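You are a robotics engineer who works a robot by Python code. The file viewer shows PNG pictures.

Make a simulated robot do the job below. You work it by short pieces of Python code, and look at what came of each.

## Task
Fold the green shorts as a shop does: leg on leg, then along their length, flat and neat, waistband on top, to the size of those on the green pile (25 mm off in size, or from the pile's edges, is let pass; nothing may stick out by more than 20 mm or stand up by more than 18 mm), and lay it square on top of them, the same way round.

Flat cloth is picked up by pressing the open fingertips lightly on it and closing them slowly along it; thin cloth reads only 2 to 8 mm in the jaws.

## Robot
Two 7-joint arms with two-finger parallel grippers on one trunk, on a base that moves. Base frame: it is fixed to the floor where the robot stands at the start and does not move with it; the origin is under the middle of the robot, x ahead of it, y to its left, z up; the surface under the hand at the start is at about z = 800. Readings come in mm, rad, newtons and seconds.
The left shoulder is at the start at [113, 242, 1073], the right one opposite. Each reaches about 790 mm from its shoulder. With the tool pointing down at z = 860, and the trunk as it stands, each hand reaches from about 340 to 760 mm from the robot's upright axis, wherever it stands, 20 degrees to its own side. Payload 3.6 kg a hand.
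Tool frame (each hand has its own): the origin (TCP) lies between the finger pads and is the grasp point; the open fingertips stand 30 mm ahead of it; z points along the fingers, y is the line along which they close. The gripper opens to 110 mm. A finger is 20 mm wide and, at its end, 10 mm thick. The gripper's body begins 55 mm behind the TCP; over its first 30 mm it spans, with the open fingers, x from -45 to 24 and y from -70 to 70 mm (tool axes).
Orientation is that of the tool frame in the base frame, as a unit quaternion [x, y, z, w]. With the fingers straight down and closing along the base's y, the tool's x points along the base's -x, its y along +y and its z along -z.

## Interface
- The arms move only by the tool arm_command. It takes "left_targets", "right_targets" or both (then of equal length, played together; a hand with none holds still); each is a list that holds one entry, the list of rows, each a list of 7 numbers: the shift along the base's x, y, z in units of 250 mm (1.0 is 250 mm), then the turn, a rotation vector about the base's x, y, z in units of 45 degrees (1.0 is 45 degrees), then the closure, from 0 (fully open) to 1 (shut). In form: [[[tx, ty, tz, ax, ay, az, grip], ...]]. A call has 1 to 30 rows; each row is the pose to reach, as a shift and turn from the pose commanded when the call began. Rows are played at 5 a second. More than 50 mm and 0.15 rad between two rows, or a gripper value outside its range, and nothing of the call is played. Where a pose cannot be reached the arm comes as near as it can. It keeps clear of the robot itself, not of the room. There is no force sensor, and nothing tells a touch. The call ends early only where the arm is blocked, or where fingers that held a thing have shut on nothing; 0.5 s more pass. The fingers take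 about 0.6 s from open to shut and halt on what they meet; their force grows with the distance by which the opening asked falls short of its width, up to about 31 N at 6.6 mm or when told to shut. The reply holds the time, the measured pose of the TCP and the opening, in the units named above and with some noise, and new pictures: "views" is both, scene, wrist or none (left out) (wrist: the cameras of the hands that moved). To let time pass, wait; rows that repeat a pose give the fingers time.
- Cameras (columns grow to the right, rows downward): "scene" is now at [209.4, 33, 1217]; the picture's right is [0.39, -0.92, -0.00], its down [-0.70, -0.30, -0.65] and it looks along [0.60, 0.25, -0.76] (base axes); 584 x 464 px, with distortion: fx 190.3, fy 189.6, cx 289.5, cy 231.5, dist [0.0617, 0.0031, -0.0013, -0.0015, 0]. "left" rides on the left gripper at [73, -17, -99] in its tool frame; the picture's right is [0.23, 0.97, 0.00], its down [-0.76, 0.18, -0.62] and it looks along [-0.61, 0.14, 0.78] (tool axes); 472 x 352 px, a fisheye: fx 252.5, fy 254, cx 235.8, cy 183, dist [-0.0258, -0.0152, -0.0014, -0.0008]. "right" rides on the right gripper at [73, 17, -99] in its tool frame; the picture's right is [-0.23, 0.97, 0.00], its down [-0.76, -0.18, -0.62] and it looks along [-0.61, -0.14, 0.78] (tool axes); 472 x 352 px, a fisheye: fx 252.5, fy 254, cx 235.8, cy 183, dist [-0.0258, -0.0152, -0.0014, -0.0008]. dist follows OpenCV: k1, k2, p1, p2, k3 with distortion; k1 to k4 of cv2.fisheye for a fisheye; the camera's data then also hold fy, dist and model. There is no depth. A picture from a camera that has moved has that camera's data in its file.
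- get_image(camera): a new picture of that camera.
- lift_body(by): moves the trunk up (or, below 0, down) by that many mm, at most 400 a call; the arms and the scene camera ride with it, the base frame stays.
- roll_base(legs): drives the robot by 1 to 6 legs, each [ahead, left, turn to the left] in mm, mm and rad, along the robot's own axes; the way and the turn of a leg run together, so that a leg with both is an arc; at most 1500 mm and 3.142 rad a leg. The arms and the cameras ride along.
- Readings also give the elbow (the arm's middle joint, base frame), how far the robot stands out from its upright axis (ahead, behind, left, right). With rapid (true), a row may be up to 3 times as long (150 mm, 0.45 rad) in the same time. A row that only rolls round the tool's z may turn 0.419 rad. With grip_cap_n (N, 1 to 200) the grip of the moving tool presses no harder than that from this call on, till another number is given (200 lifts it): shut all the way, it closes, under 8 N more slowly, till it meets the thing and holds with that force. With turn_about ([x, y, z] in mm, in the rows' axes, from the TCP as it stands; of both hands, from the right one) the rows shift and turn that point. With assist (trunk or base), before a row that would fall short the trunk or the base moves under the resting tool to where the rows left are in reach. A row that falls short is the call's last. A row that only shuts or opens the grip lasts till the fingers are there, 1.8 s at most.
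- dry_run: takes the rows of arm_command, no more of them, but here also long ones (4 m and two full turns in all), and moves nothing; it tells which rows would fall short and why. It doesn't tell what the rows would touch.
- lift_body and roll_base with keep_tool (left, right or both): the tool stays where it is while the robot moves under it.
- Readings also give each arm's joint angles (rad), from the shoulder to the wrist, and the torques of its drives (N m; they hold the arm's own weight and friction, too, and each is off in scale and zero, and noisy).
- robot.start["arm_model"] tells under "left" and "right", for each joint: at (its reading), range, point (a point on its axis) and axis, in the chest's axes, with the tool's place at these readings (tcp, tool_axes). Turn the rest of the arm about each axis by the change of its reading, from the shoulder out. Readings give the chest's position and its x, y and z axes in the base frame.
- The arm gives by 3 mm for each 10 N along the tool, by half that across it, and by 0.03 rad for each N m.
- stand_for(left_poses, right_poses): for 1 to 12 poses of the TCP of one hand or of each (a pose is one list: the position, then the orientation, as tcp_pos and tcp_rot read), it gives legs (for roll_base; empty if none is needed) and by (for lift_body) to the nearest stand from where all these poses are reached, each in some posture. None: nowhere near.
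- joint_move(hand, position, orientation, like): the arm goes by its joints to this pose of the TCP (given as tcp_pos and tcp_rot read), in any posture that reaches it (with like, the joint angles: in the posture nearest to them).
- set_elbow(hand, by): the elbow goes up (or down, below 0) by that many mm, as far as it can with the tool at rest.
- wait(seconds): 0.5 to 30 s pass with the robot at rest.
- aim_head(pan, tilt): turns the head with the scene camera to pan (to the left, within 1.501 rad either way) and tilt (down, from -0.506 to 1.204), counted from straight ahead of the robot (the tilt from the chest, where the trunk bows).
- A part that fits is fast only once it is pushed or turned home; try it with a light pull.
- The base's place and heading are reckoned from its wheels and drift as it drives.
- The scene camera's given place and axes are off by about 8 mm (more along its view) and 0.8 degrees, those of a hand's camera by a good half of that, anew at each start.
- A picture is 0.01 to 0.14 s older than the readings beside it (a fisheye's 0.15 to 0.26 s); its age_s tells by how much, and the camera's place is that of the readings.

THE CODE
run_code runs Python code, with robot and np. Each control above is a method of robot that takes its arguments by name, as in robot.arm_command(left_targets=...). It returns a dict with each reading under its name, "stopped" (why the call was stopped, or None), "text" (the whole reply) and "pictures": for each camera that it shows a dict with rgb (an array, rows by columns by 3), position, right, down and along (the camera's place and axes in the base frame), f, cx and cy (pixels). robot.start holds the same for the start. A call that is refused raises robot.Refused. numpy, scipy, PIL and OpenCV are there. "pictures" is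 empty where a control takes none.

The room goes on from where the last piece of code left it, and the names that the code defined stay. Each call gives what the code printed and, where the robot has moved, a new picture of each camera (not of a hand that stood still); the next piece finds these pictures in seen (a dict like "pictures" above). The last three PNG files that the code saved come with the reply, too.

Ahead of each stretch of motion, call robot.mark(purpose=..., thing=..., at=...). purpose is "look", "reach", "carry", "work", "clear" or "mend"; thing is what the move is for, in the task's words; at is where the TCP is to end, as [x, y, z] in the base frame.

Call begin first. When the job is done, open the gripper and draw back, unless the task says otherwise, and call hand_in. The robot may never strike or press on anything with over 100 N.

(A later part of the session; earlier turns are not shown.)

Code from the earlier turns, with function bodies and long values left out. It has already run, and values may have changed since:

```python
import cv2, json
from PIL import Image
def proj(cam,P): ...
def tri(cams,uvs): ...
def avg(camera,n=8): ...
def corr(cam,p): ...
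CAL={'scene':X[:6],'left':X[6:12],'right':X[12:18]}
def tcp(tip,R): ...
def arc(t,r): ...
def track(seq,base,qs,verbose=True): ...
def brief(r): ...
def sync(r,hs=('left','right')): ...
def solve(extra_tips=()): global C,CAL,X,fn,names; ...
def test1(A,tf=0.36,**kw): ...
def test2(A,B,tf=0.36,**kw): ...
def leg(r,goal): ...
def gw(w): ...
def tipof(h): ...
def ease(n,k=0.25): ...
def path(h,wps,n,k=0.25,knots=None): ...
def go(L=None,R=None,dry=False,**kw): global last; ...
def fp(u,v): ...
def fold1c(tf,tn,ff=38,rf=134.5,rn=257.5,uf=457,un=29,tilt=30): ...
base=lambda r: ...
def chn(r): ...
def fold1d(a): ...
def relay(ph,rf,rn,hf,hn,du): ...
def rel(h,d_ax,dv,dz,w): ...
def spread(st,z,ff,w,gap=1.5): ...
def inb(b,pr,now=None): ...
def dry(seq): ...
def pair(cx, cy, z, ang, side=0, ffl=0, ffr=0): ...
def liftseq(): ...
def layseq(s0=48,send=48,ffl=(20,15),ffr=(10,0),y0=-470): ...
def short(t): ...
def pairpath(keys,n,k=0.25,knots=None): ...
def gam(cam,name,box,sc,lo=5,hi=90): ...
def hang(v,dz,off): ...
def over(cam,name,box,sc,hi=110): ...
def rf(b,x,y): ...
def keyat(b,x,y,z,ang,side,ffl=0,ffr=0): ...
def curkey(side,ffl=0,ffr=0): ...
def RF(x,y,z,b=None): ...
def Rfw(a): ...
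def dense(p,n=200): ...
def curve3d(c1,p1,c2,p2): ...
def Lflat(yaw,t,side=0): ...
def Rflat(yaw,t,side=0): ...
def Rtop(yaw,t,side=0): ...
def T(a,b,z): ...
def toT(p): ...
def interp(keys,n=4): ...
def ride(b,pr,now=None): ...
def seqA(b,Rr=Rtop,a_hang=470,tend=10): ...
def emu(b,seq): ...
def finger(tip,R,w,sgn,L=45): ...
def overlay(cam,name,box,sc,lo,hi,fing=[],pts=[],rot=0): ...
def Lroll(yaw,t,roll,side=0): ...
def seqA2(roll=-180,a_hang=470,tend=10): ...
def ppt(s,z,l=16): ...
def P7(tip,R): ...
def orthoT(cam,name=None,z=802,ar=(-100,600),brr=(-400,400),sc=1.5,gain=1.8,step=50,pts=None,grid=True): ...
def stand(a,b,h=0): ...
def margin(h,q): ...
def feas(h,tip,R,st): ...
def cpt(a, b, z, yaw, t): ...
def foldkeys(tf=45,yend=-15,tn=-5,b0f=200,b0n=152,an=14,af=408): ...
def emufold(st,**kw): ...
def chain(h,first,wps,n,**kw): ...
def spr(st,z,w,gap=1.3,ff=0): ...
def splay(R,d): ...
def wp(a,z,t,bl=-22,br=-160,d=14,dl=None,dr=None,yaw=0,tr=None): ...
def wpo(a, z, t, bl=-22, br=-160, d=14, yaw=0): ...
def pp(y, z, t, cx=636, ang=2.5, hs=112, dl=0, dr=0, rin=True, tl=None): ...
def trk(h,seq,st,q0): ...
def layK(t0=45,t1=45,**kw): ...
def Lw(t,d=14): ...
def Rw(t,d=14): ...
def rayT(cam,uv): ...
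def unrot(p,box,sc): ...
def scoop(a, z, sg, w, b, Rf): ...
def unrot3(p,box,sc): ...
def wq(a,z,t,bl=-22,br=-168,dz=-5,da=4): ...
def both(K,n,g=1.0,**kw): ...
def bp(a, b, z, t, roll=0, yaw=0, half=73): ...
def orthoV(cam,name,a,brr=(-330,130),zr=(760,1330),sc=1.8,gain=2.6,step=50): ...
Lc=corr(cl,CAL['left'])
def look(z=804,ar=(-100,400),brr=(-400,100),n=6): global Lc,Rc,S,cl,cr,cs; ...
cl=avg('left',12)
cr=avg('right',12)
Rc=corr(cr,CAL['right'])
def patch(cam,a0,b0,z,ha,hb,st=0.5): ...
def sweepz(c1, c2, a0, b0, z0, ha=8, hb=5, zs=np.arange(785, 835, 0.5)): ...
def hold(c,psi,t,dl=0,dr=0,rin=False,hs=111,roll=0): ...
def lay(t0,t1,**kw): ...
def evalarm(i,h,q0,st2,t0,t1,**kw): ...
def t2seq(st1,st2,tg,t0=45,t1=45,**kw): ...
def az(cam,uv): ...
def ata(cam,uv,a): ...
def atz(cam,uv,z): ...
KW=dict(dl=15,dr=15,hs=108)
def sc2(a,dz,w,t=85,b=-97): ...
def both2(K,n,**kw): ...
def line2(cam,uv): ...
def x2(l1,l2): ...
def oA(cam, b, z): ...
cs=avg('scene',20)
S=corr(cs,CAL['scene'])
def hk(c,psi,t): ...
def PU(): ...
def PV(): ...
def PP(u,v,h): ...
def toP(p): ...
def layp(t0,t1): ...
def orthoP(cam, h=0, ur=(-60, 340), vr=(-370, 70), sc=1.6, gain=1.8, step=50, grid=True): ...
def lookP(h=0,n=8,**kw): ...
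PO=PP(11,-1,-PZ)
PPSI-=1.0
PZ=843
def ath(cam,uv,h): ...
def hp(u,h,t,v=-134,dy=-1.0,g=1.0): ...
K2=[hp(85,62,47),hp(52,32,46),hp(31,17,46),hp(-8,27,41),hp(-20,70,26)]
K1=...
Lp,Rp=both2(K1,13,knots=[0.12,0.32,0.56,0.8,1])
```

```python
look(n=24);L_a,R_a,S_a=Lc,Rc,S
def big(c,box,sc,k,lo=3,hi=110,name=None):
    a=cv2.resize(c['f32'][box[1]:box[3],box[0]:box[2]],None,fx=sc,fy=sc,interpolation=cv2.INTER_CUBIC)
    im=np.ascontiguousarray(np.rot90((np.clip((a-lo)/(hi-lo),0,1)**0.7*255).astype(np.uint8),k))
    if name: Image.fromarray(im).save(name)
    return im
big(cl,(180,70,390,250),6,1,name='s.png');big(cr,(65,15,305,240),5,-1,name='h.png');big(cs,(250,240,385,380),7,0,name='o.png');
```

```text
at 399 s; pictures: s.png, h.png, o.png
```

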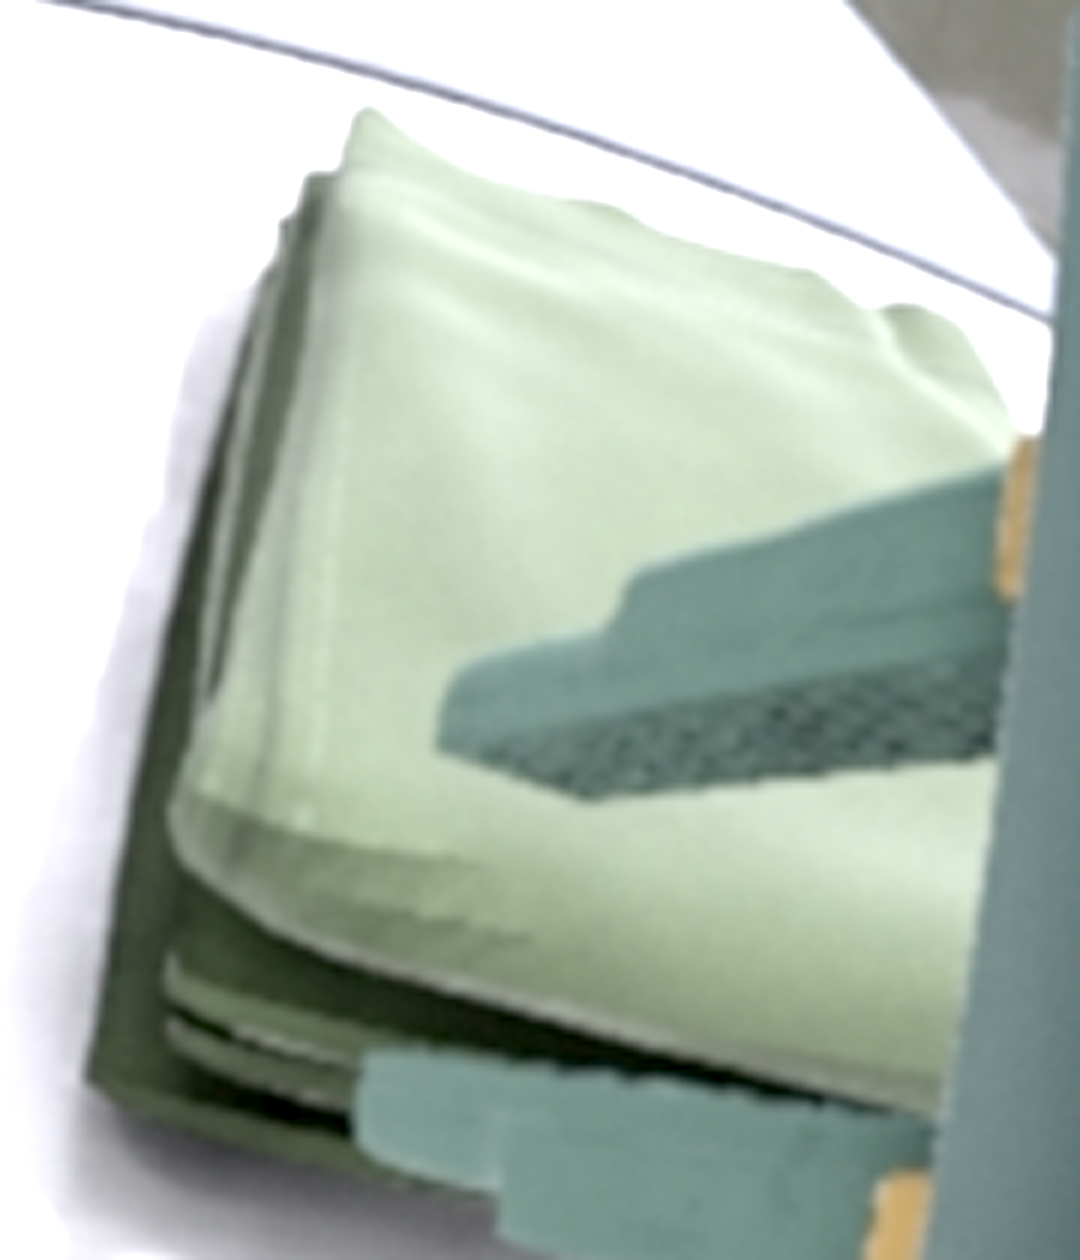

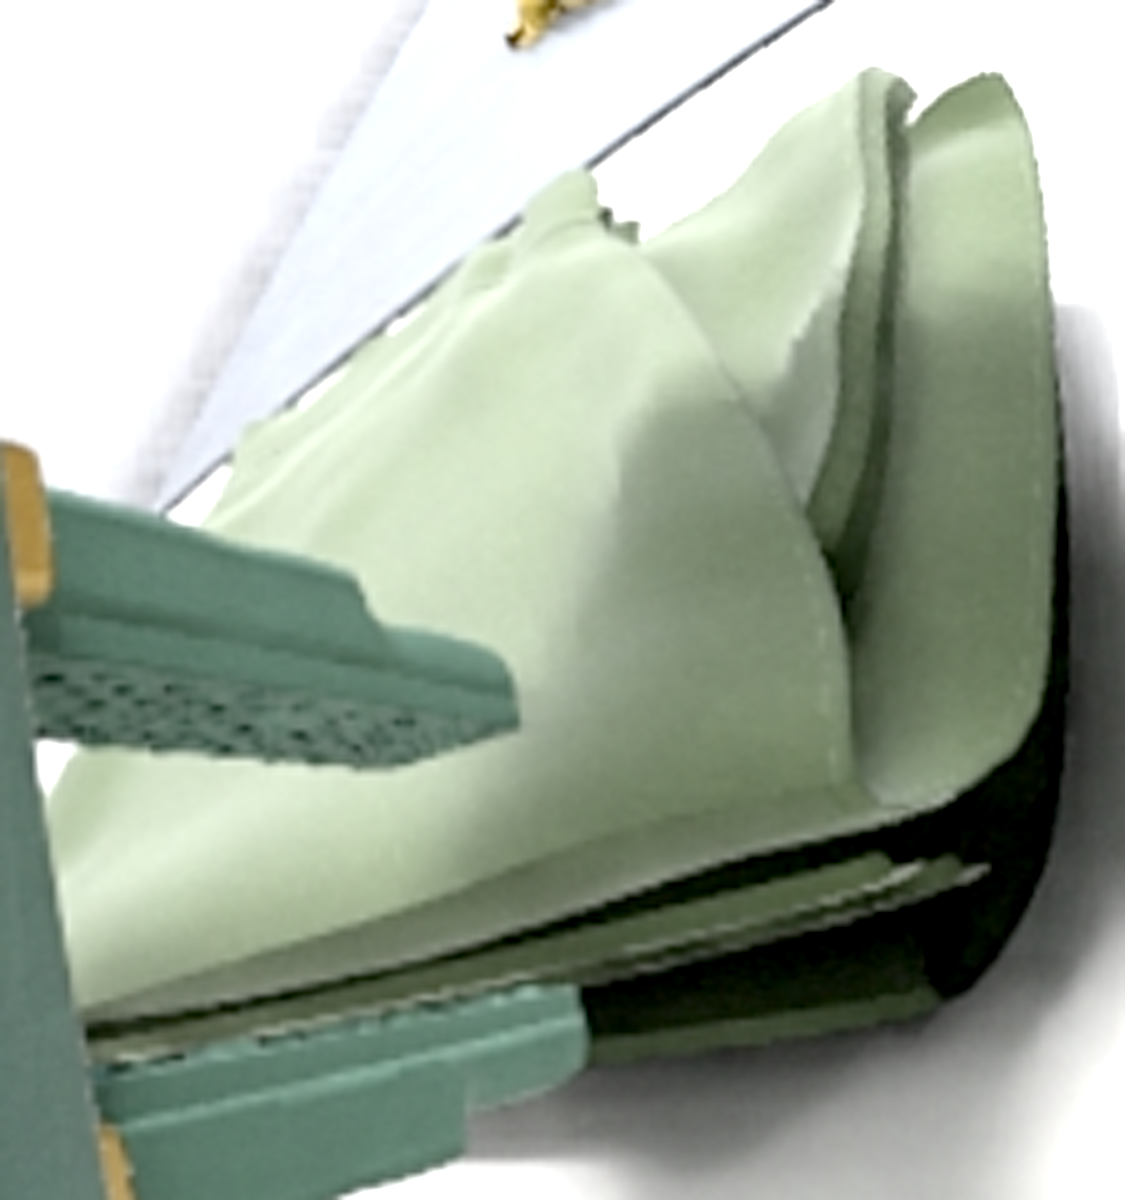

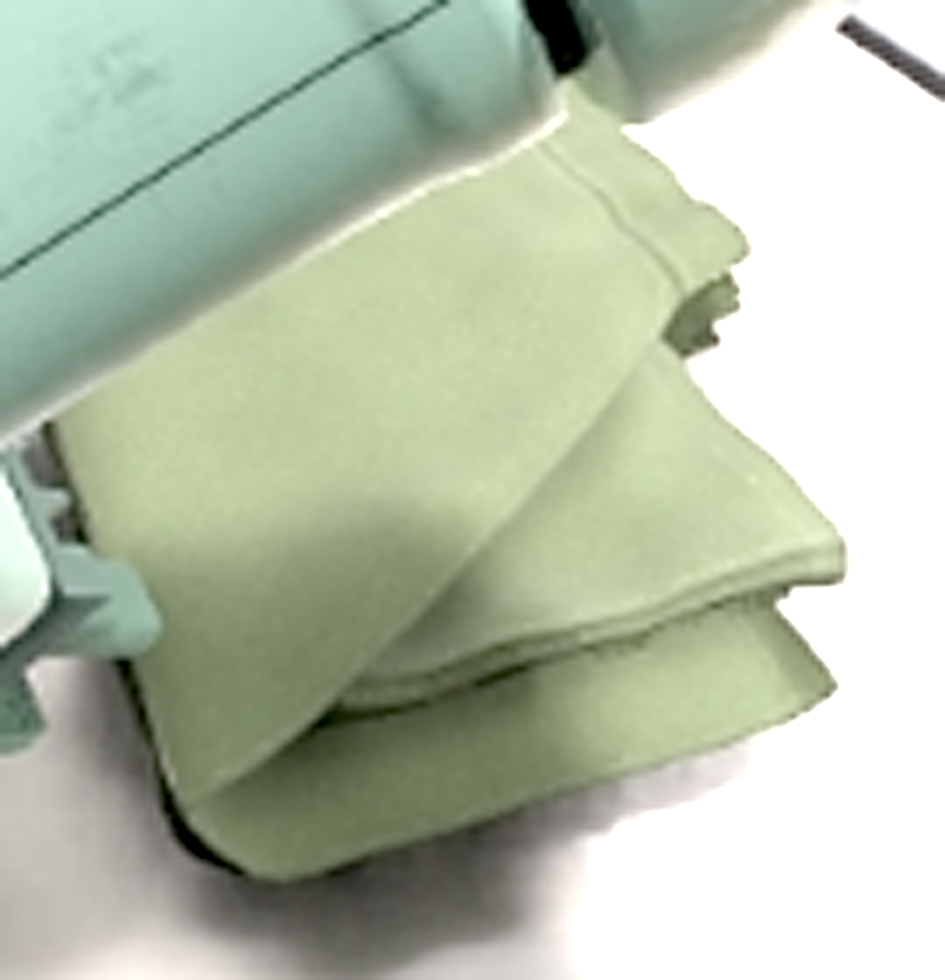

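```python
def uL(x,y): return (180+(1260-1-y+0.5)/6-0.5,70+(x+0.5)/6-0.5)     # from the enlarged, turned pictures
def uR(x,y): return (65+(y+0.5)/5-0.5,15+(1125-1-x+0.5)/5-0.5)
def uS(x,y): return (250+(x+0.5)/7-0.5,240+(y+0.5)/7-0.5)
for nm,cams,uvs in[('band far corner',[L_a,R_a],[uL(368,107),uR(240,430)]),
  ('band near corner',[L_a,R_a],[uL(960,322),uR(585,172)]),('band near corner',[S_a,R_a],[uS(748,250),uR(592,178)]),
  ('A corner',[S_a,R_a],[uS(843,548),uR(873,69)]),('B corner',[S_a,R_a],[uS(835,685),uR(998,74)]),
  ('fold near end',[S_a,R_a],[uS(185,808),uR(872,800)]),('band seam end',[S_a,R_a],[uS(682,288),uR(603,222)]),
  ('A under top',[S_a,R_a],[uS(340,692),uR(812,525)])]:
    p,e=tri(cams,uvs);print(nm,toP(p).round(0),np.round(e[0],1))
def c3(c1,p1,c2,p2): return [np.r_[toP(q[:3]).round(0),round(q[3],1)].tolist() for q in curve3d(c1,p1,c2,p2)]
print('top edge',c3(S_a,[uS(*p) for p in[(230,780),(330,698),(430,590),(540,470),(640,355)]],R_a,[uR(*p) for p in[(872,800),(853,760),(848,650),(830,560),(790,480),(740,385),(680,300),(640,247),(603,222)]]))
print('A edge',c3(S_a,[uS(*p) for p in[(370,682),(440,676),(520,645),(620,618),(720,575),(810,545)]],R_a,[uR(*p) for p in[(808,515),(828,450),(838,380),(842,310),(860,230),(865,150),(862,80)]]))
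print('B edge',c3(S_a,[uS(*p) for p in[(280,881),(400,848),(550,798),(700,748),(800,708)]],R_a,[uR(*p) for p in[(940,803),(1020,745),(1048,660),(1055,500),(1052,320),(1035,170),(1022,110),(1000,75)]]))
```

```text
band far corner [254.  -2.  23.] 0.2
band near corner [ 265. -180.   21.] 2.5
band near corner [ 259. -182.   17.] 0.5
A corner [ 200. -290.   19.] 0.7
B corner [ 170. -320.   14.] 0.3
fold near end [ -11. -277.   19.] 0.8
band seam end [ 224. -188.   15.] 2.1
A under top [  38. -269.   23.] 0.2
top edge [[1.0, -277.0, 23.0, 0.0], [31.0, -275.0, 34.0, 0.0], [70.0, -261.0, 37.0, 0.0], [123.0, -238.0, 32.0, 0.0], [186.0, -209.0, 23.0, 0.1]]
A edge [[47.0, -270.0, 22.0, 0.0], [63.0, -280.0, 30.0, 0.0], [89.0, -280.0, 27.0, 0.0], [120.0, -285.0, 26.0, 0.0], [160.0, -283.0, 19.0, 0.0], [190.0, -287.0, 22.0, 0.1]]
B edge [[6.0, -299.0, 10.0, 0.0], [37.0, -306.0, 14.0, 0.0], [81.0, -311.0, 10.0, 0.0], [126.0, -317.0, 11.0, 0.0], [164.0, -317.0, 0.0, 0.0]]
at 399 s; pictures: none, as the robot has not moved
```

```python
K1=[hp(-32,175,36,v=-132,g=gw(100))]
Lp,Rp=both2(K1,9)
if go(Lp,Rp,dry=True):
    robot.mark(purpose='clear',thing='folded green shorts on the green pile',at=list(map(float,tcp(*K1[-1][0][:2]))))
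    r=go(Lp,Rp);lookP(25,n=24);L_b,R_b,S_b=Lc,Rc,S
```

```text
left max step 17 mm 0.005 rad
right max step 17 mm 0.005 rad
every row is in reach
left err [0.3 0.6 0.9] rot err [0.003 0.002 0.002] w 99.9 tau [18.62, 0.96, 5.64, 1.5, -0.26, 0.49, -0.09]
right err [-0.3  0.5  1.1] rot err [ 0.002 -0.001  0.001] w 99.8 tau [8.96, 5.62, 3.51, -3.8, -0.31, -0.57, 0.02]
stopped: None t 400.8 chest [216.2, -118.5, 1078.3]
tips [-30.1 -24.  177.5] [ -33.9 -240.   172.5] cams [[-59.0, -442.0, 408.0], [-130.0, 16.0, 286.0], [-111.0, -343.0, 251.0]]
at 401 s; pictures: scene, right, left, s.png, h.png, o.png
```

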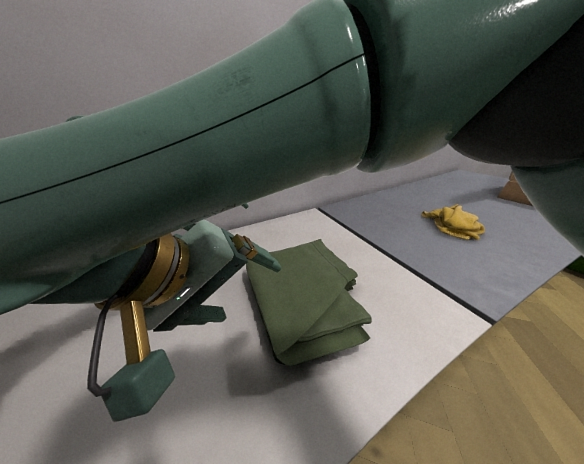

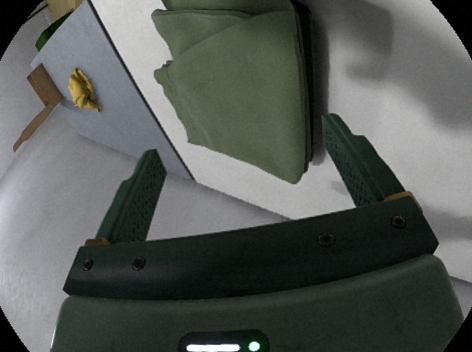

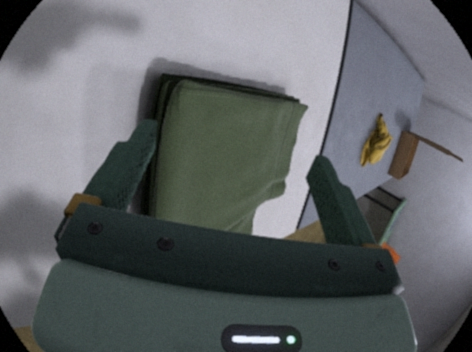

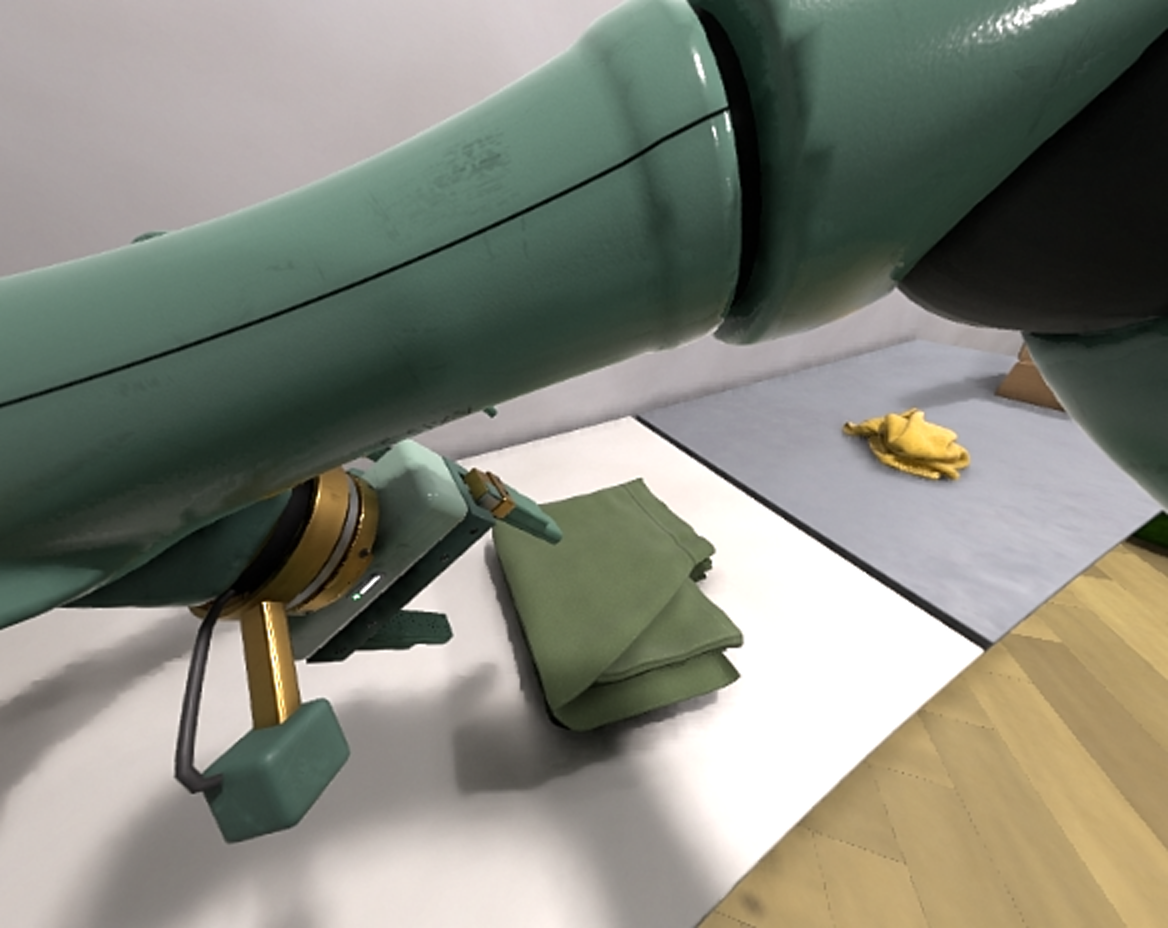

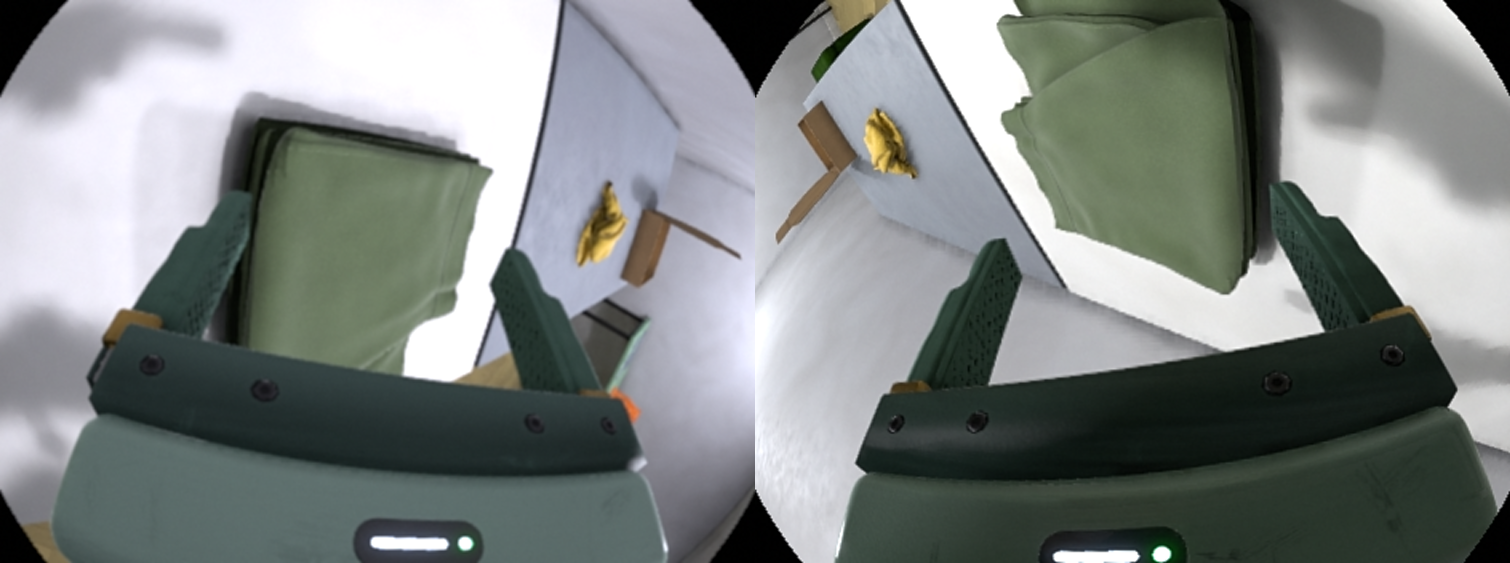

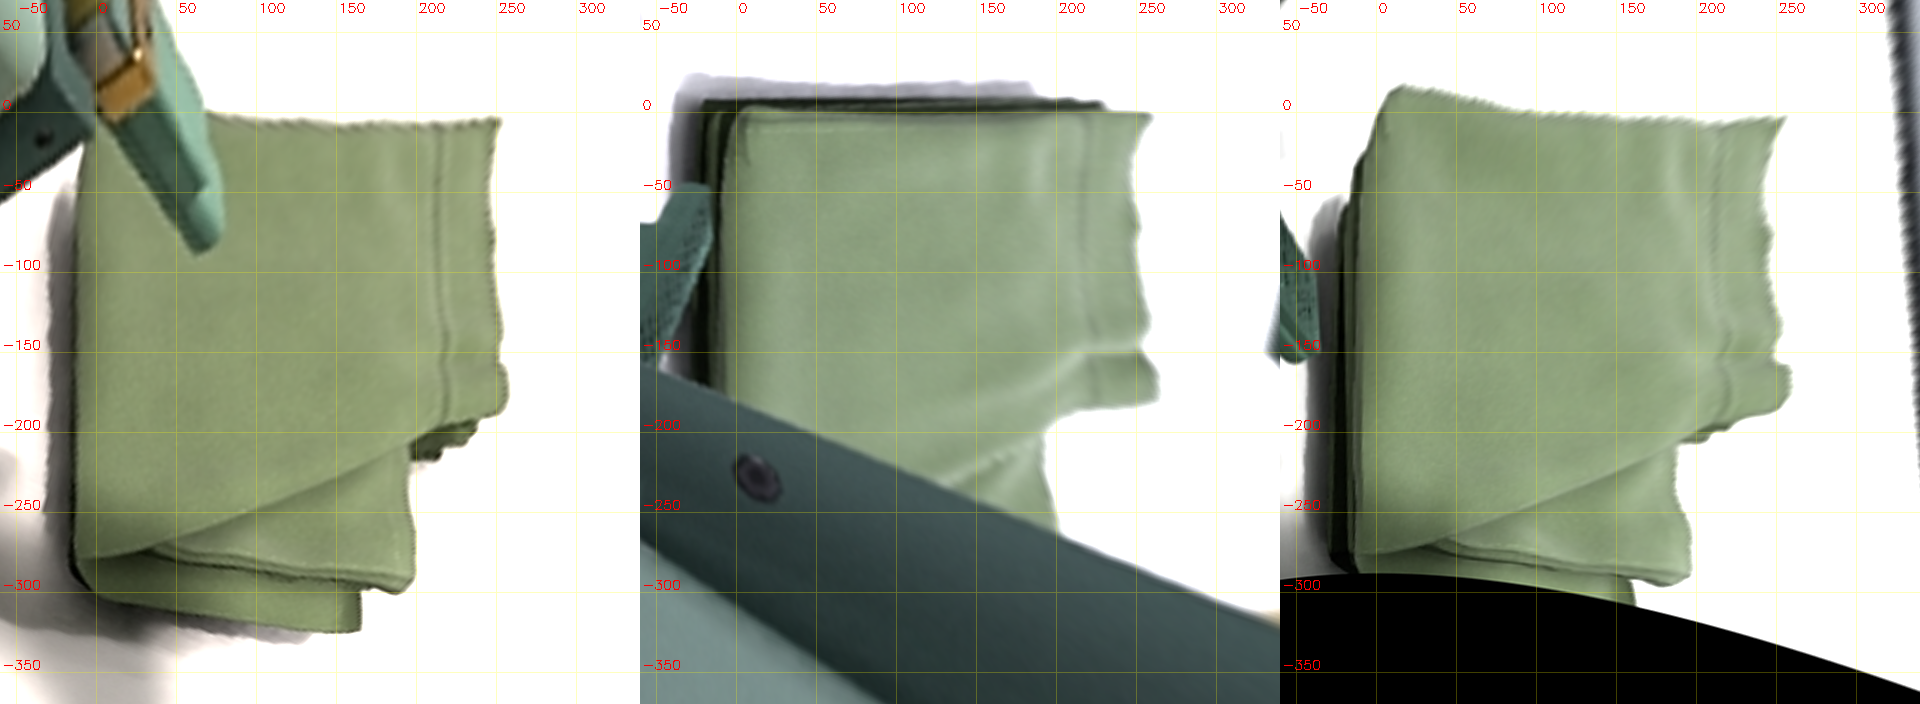

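```python
from scipy import ndimage as ndi
def og(cam,h,ur=(-30,280),vr=(-330,20),st=1.0):
    V_,U_=np.meshgrid(np.arange(vr[1],vr[0],-st),np.arange(ur[0],ur[1],st),indexing='ij')
    P_=PO+U_[...,None]*PU()+V_[...,None]*PV()+np.array([0,0,PZ+h]);uv=proj(cam,P_).astype(np.float32)
    return cv2.remap(np.log(cam['f32'].mean(2)+2),uv[...,0],uv[...,1],cv2.INTER_CUBIC,borderValue=0)
def hpf(g,s1=1.0,s2=4): 
    d=ndi.gaussian_filter(g,s1)-ndi.gaussian_filter(g,s2);return d/np.sqrt(ndi.gaussian_filter(d*d,5)+0.002**2)
vis=[np.clip(128+hpf(og(c,27))*60,0,255).astype(np.uint8) for c in(L_a,L_b,R_a,R_b,S_b)]
Image.fromarray(cv2.resize(np.hstack(vis),None,fx=1.25,fy=1.25)).save('a.png')
HS=np.arange(5,55,1.0)
ST_={n:np.array([hpf(og(c,h)) for h in HS]) for n,c in dict(La=L_a,Lb=L_b,Ra=R_a,Rb=R_b,Sb=S_b).items()}
def dm(pairs,w=12):
    C=sum(np.array([ndi.gaussian_filter(ST_[a][i]*ST_[b][i],w) for i in range(len(HS))]) for a,b in pairs)/len(pairs)
    return HS[C.argmax(0)],C.max(0)
ims=[]
for pr in([('La','Lb')],[('Ra','Rb')],[('Lb','Rb')],[('Rb','Sb')]):
    H_,C_=dm(pr);im=cv2.applyColorMap(((H_-5)/50*255).astype(np.uint8),cv2.COLORMAP_JET)[...,::-1].copy();im[C_<0.15]//=4;ims.append(im)
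Image.fromarray(cv2.resize(np.hstack(ims),None,fx=1.5,fy=1.5)).save('b.png')
```

```text
at 401 s; pictures: a.png, b.png
```

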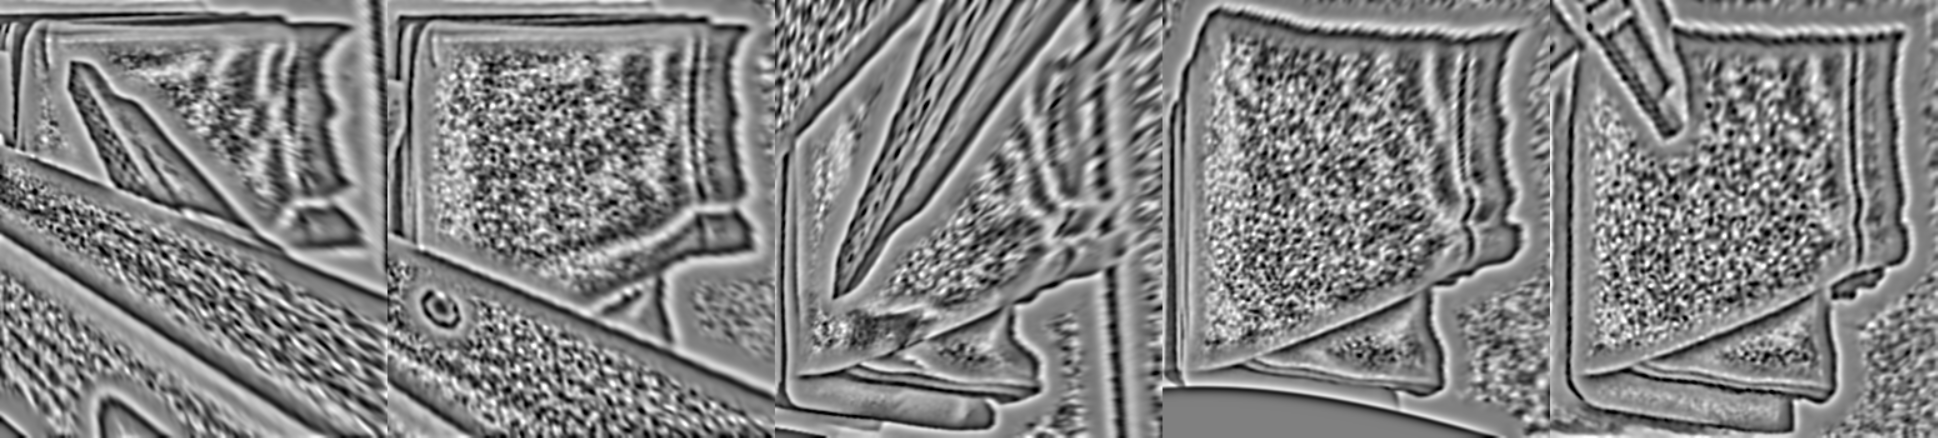

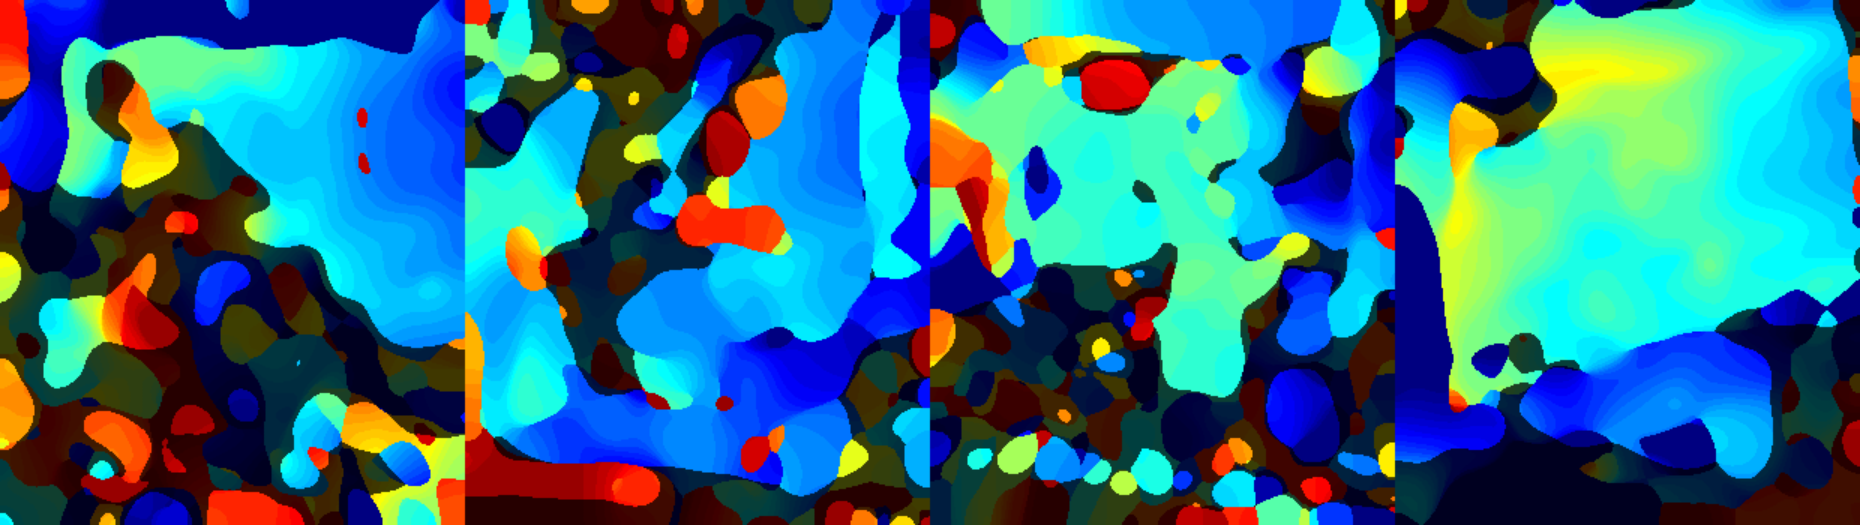

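```python
def shifted(c,du,dv):
    d=dict(c);d['position']=c['position']+du*PU()+dv*PV();return d
def stack(c,HS,**kw): return np.array([hpf(og(c,h,**kw)) for h in HS])
HS=np.arange(8,52,1.0)
def score(A,B,w=8,box=(slice(40,200),slice(45,200))):
    C=np.array([ndi.gaussian_filter(A[i]*B[i],w) for i in range(len(A))]);return C,C.max(0)[box].mean()
SR=stack(R_b,HS);SL=stack(L_b,HS);SS=stack(S_b,HS)
best={}
for n,B in(('L',SL),('S',SS)):
    o=[(score(SR,np.roll(B,du,2))[1],du) for du in range(-8,9)];print(n,[(d,round(s,2)) for s,d in o]);best[n]=max(o)[1]
ims=[];maps={}
for n,B in(('L',SL),('S',SS)):
    C,_=score(SR,np.roll(B,best[n],2),7);H_=HS[C.argmax(0)];Cm=C.max(0);maps[n]=(H_,Cm)
    im=cv2.applyColorMap(((H_-5)/50*255).astype(np.uint8),cv2.COLORMAP_JET)[...,::-1].copy();im[Cm<0.25]//=4;ims.append(im)
    print(n,'u=',list(range(0,260,15)))
    for v in range(-10,-300,-20): print('%5d'%v,' '.join('%3d'%H_[20-v,u+30] if Cm[20-v,u+30]>0.25 else '  .' for u in range(0,260,15)))
Image.fromarray(cv2.resize(np.hstack(ims),None,fx=2,fy=2)).save('b.png')
```

```text
L [(-8, np.float32(0.24)), (-7, np.float32(0.26)), (-6, np.float32(0.28)), (-5, np.float32(0.31)), (-4, np.float32(0.34)), (-3, np.float32(0.35)), (-2, np.float32(0.35)), (-1, np.float32(0.32)), (0, np.float32(0.28)), (1, np.float32(0.25)), (2, np.float32(0.24)), (3, np.float32(0.24)), (4, np.float32(0.24)), (5, np.float32(0.24)), (6, np.float32(0.24)), (7, np.float32(0.23)), (8, np.float32(0.23))]
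S [(-8, np.float32(0.34)), (-7, np.float32(0.35)), (-6, np.float32(0.36)), (-5, np.float32(0.36)), (-4, np.float32(0.36)), (-3, np.float32(0.36)), (-2, np.float32(0.36)), (-1, np.float32(0.35)), (0, np.float32(0.34)), (1, np.float32(0.32)), (2, np.float32(0.31)), (3, np.float32(0.29)), (4, np.float32(0.28)), (5, np.float32(0.26)), (6, np.float32(0.25)), (7, np.float32(0.24)), (8, np.float32(0.23))]
L u= [0, 15, 30, 45, 60, 75, 90, 105, 120, 135, 150, 165, 180, 195, 210, 225, 240, 255]
  -10   8   .  41  39  38  35  34  33   .   .   .   .   .   .   .  16  23  23
  -30   8  33  31  34  19  50  50  49  46  30  27  29  27  19  23  15  29  19
  -50   8  33  31  35   .  26  39   .  28  28  41  34  27  36  23  15   8  17
  -70   8  33  29  27  26  23  24  25  26  27  18  27  26  24  23  15   8  19
  -90  50  39  26  26  26  25  24  25  26  25  28  20  26  25  21  14  28  18
 -110  51  40  16  27  26  25  25  25  27  27  27  28  26  24  21  14  15  19
 -130  46  35  11  11  26  26  26  25  26  26  27  28  24  23  23  20   .  22
 -150   8  33  30  27  26  26  26  24  25  48  27  28   .  30  34   .   .  23
 -170   8  25  12   .  25   .  25   .   .  28  27   .  29  45   9  11  12  26
 -190   .  18   .   .   .   .   .  28  27  26  26  27  36   .   .  15  22  22
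 -210   .   .   .   .   .   .   .   .   .  27  26  24  24  18  15   .   .   .
 -230   .   .   .   .   .   .   .   .   .  26  25  24  22  17   9   .   .   .
 -250   .   .  50   .   .  14   .   .   .   .   .  18   .  19  15   .   .   .
 -270   .   .  32  51   .   .   .   .   .   .   .   .   .   .  15   8   .   .
 -290  25  32  32  19  18  17   .   .  25  15   .   .   .   .   .   .   .  18
S u= [0, 15, 30, 45, 60, 75, 90, 105, 120, 135, 150, 165, 180, 195, 210, 225, 240, 255]
  -10   .   .  40   .  35  34  33  33  32  32  31  30  30  28  28  28  28   .
  -30   .  16  11   8   .  40  41  41  40  39  39  37  33  31  31  12  28  26
  -50   .   .   .  14   .   .  41  38  39  37  37  36  33  30  30  13  26  23
  -70   .  46  46   .  36   .  35  36  33  36  37  36  31  29  29   .  26  25
  -90  51  34   .  34   .   .  35  36  38  37  38  35  32  29  28  12  27  24
 -110  51  42  38   .   .  35  35  34  36  35  32   .  31  29  28  14  27  25
 -130  51  47  40  38  38  36  35  34  40  34  33  32  32  30  30  15  29  27
 -150  51  42  39  38  38  35  31  31  32  34  13  28  34  31  30  29  28  26
 -170  46  42  40  37  35  31  35  33  31  31  34  34  41  31  30   .  33  31
 -190  46  42  39  34  34   .   .  35  33  31  30  30  33   .  17  13  28  26
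 -210  45  39   .   .   .  32   .  29  22   .  21  18   .   .   .   .   .   .
 -230  45  19  19   .   .   .   .  38  19  20  22  22  21  19   .   .   .   .
 -250  51  51   .   .  20  18  19  21  25  37  29  15  25  24   .   .   .   .
 -270   .  14  14   .   .   .   .   .   .   .   8   .  29  27   .   .   .   .
 -290   .   .   .   .   .   .   .   .   .   .   .   .   .  26   .   .   .   .
at 401 s; pictures: b.png
```

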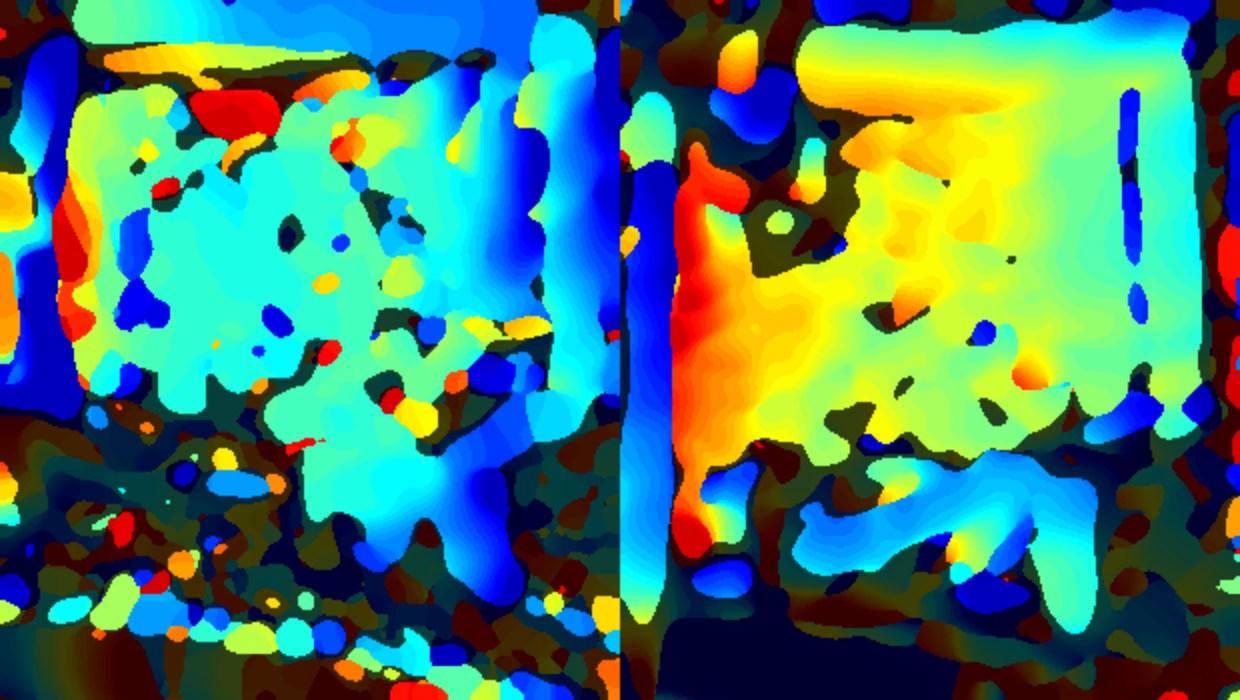

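```python
cl=avg('left',40);cr=avg('right',40)
L_b2=corr(cl,CAL['left']);R_b2=corr(cr,CAL['right'])
for a_,b_ in((L_b2,L_b),(R_b2,R_b)): a_['f32']=(a_['f32']*40+b_['f32']*24)/64
Vg,Ug=np.meshgrid(np.arange(20,-330,-1.),np.arange(-30,280,1.),indexing='ij')
def wg(cam,H,du=0,dv=0):
    P_=PO+(Ug+du)[...,None]*PU()+(Vg+dv)[...,None]*PV()+(PZ+H)[...,None]*np.array([0,0,1.]);uv=proj(cam,P_).astype(np.float32)
    return cv2.remap(np.log(cam['f32'].mean(2)+2),uv[...,0],uv[...,1],cv2.INTER_CUBIC,borderValue=0)
def bpf(g):
    d=ndi.gaussian_filter(g,1.0)-ndi.gaussian_filter(g,2.6);d=d-ndi.gaussian_filter1d(d,7,axis=0)   # drop the lines along the fold
    e=ndi.gaussian_filter(d*d,3);return d/np.sqrt(e+0.001**2)*(e<0.006**2)
H0=26+7*np.exp(-((Ug-17)/22)**2)-10*np.exp(-((Ug+10)/10)**2)+5*np.exp(-((Ug-15)/35)**2-((Vg+5)/25)**2)-6/(1+np.exp(-(Ug-205)/8))
DS=np.arange(-10,12.1,0.5)
A_=np.array([bpf(wg(R_b2,H0+d)) for d in DS]);res=[]
for du in(1.5,2.5,3.5):
    B_=np.array([bpf(wg(L_b2,H0+d,du)) for d in DS]);C=np.array([ndi.gaussian_filter(A_[i]*B_[i],(9,6)) for i in range(len(DS))]);res.append(C)
C=np.max(res,0);H_=H0+DS[C.argmax(0)];Cm=C.max(0)
us=[0,8,16,24,32,40,50,60,80,100,130,160,190];print('u    ',' '.join('%5d'%u for u in us))
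for v in list(range(-8,-60,-8))+list(range(-70,-240,-20)): print('%5d'%v,' '.join('%3d/%d'%(H_[20-v,u+30],min(9,Cm[20-v,u+30]*10)) for u in us))
im=cv2.applyColorMap(np.clip((H_-10)/35*255,0,255).astype(np.uint8),cv2.COLORMAP_JET)[...,::-1].copy();im[Cm<0.25]//=4
Image.fromarray(cv2.resize(np.hstack([im]+[np.repeat(np.clip(128+bpf(x)*60,0,255).astype(np.uint8)[...,None],3,2) for x in(wg(R_b2,H0),wg(L_b2,H0,2.5))]),None,fx=2,fy=2)).save('b.png')
```

```text
u         0     8    16    24    32    40    50    60    80   100   130   160   190
   -8  28/0  34/0  29/0  35/0  32/0  21/0  21/0  20/0  27/0  18/0  19/0  18/0  26/0
  -16  28/0  34/0  36/0  34/0  32/0  21/0  20/0  19/0  27/0  18/0  19/0  30/0  26/1
  -24  40/0  33/0  35/1  33/1  31/1  21/1  20/1  19/1  27/1  18/1  30/0  15/0  26/2
  -32  38/0  45/0  34/1  33/2  31/2  29/1  29/1  32/1  27/1  18/1  29/1  15/1  26/2
  -40  37/0  42/1  33/2  32/2  30/3  29/2  28/2  22/2  27/1  38/2  17/1  26/2  24/2
  -48  36/0  41/1  44/1  32/2  30/3  29/2  27/2  27/1  17/2  37/2  17/2  25/3  24/2
  -56  36/0  33/0  33/1  31/2  30/2  28/2  27/3  26/2  26/1  25/3  25/2  25/3  24/2
  -70  31/0  36/1  32/2  31/3  29/3  28/2  27/3  26/3  24/2  25/3  25/3  25/4  24/2
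  -90  32/1  37/1  38/1  31/2  29/3  27/2  25/3  25/4  25/3  25/3  25/3  18/1  25/1
 -110  33/1  38/1  33/1  32/1  29/2  27/3  26/3  26/3  25/3  25/4  26/3  27/2  26/1
 -130  37/2  35/2  22/1  32/1  29/2  27/2  26/2  25/2  25/3  25/3  25/4  27/1  21/2
 -150  37/2  33/2  33/2  32/2  30/3  28/4  26/4  25/4  25/3  25/2  24/3  27/1  15/1
 -170  16/1  21/1  33/1  31/0  24/1  28/1  26/2  26/2  25/3  25/2  26/2  35/1  27/2
 -190  21/0  42/0  43/0  43/0  23/0  21/0  26/0  25/1  25/2  26/2  25/2  25/2  25/1
 -210  21/0  27/0  44/0  43/1  41/1  32/1  30/0  36/0  25/0  25/0  26/1  24/0  15/0
 -230  38/0  43/0  44/0  43/1  34/1  19/2  18/1  37/1  34/1  33/0  20/0  21/0  34/0
at 401 s; pictures: b.png
```

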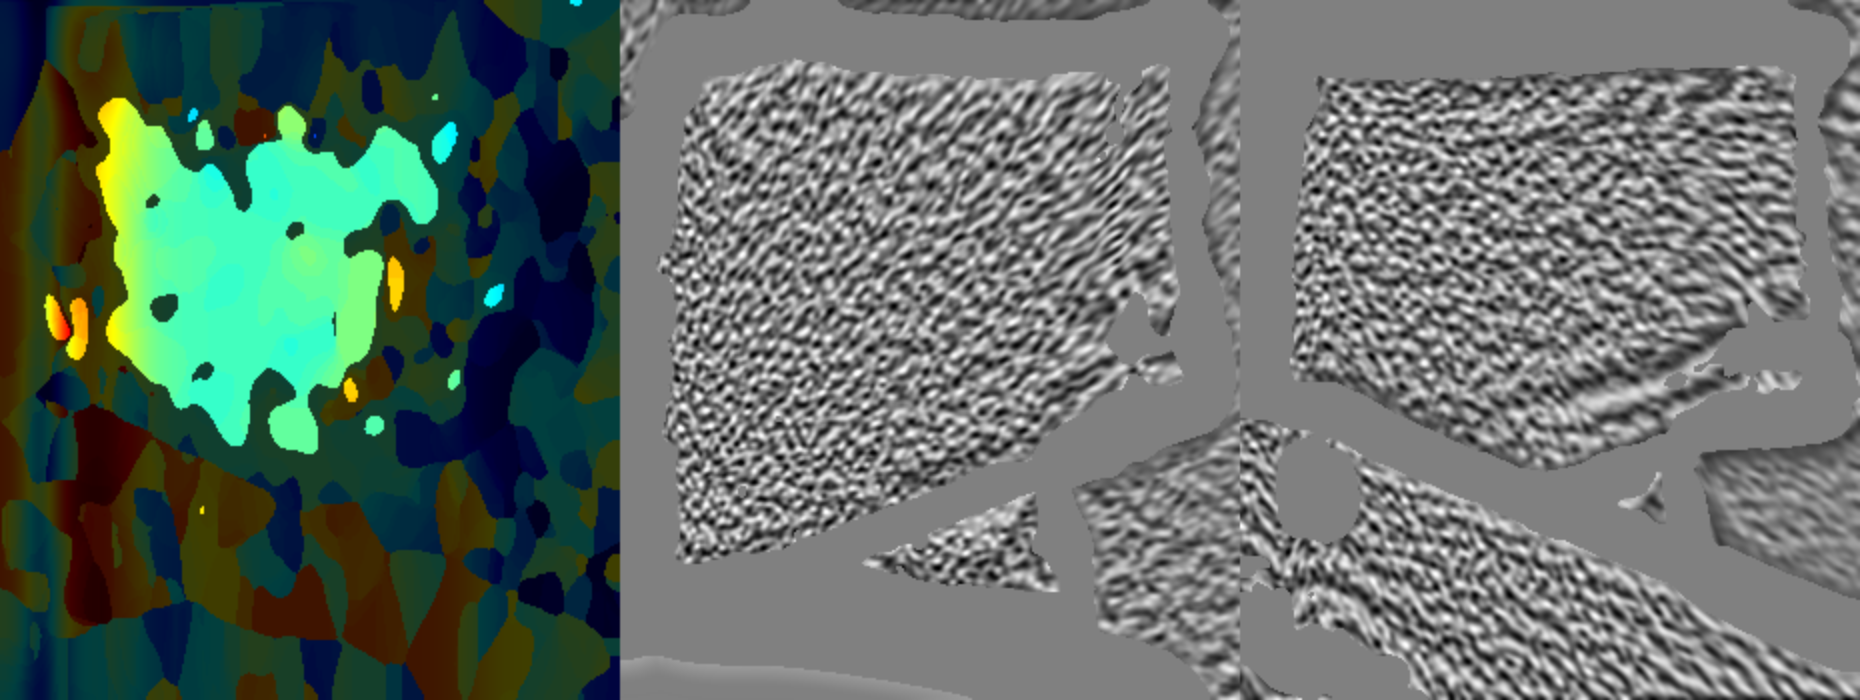

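```python
r=robot.wait(seconds=6)
look(n=24)
Image.fromarray(np.vstack([np.hstack([orthoP(c,25,(-40,130),(-70,40),5,1.8,10) for c in pr]) for pr in((R_b,Rc),(L_b,Lc))])).save('o.png')
big(cr,(255,120,345,200),10,0,name='h.png');big(R_a,(180,150,300,240),8,-1,name='s.png');
```

```text
at 407 s; pictures: scene, o.png, h.png, s.png
```

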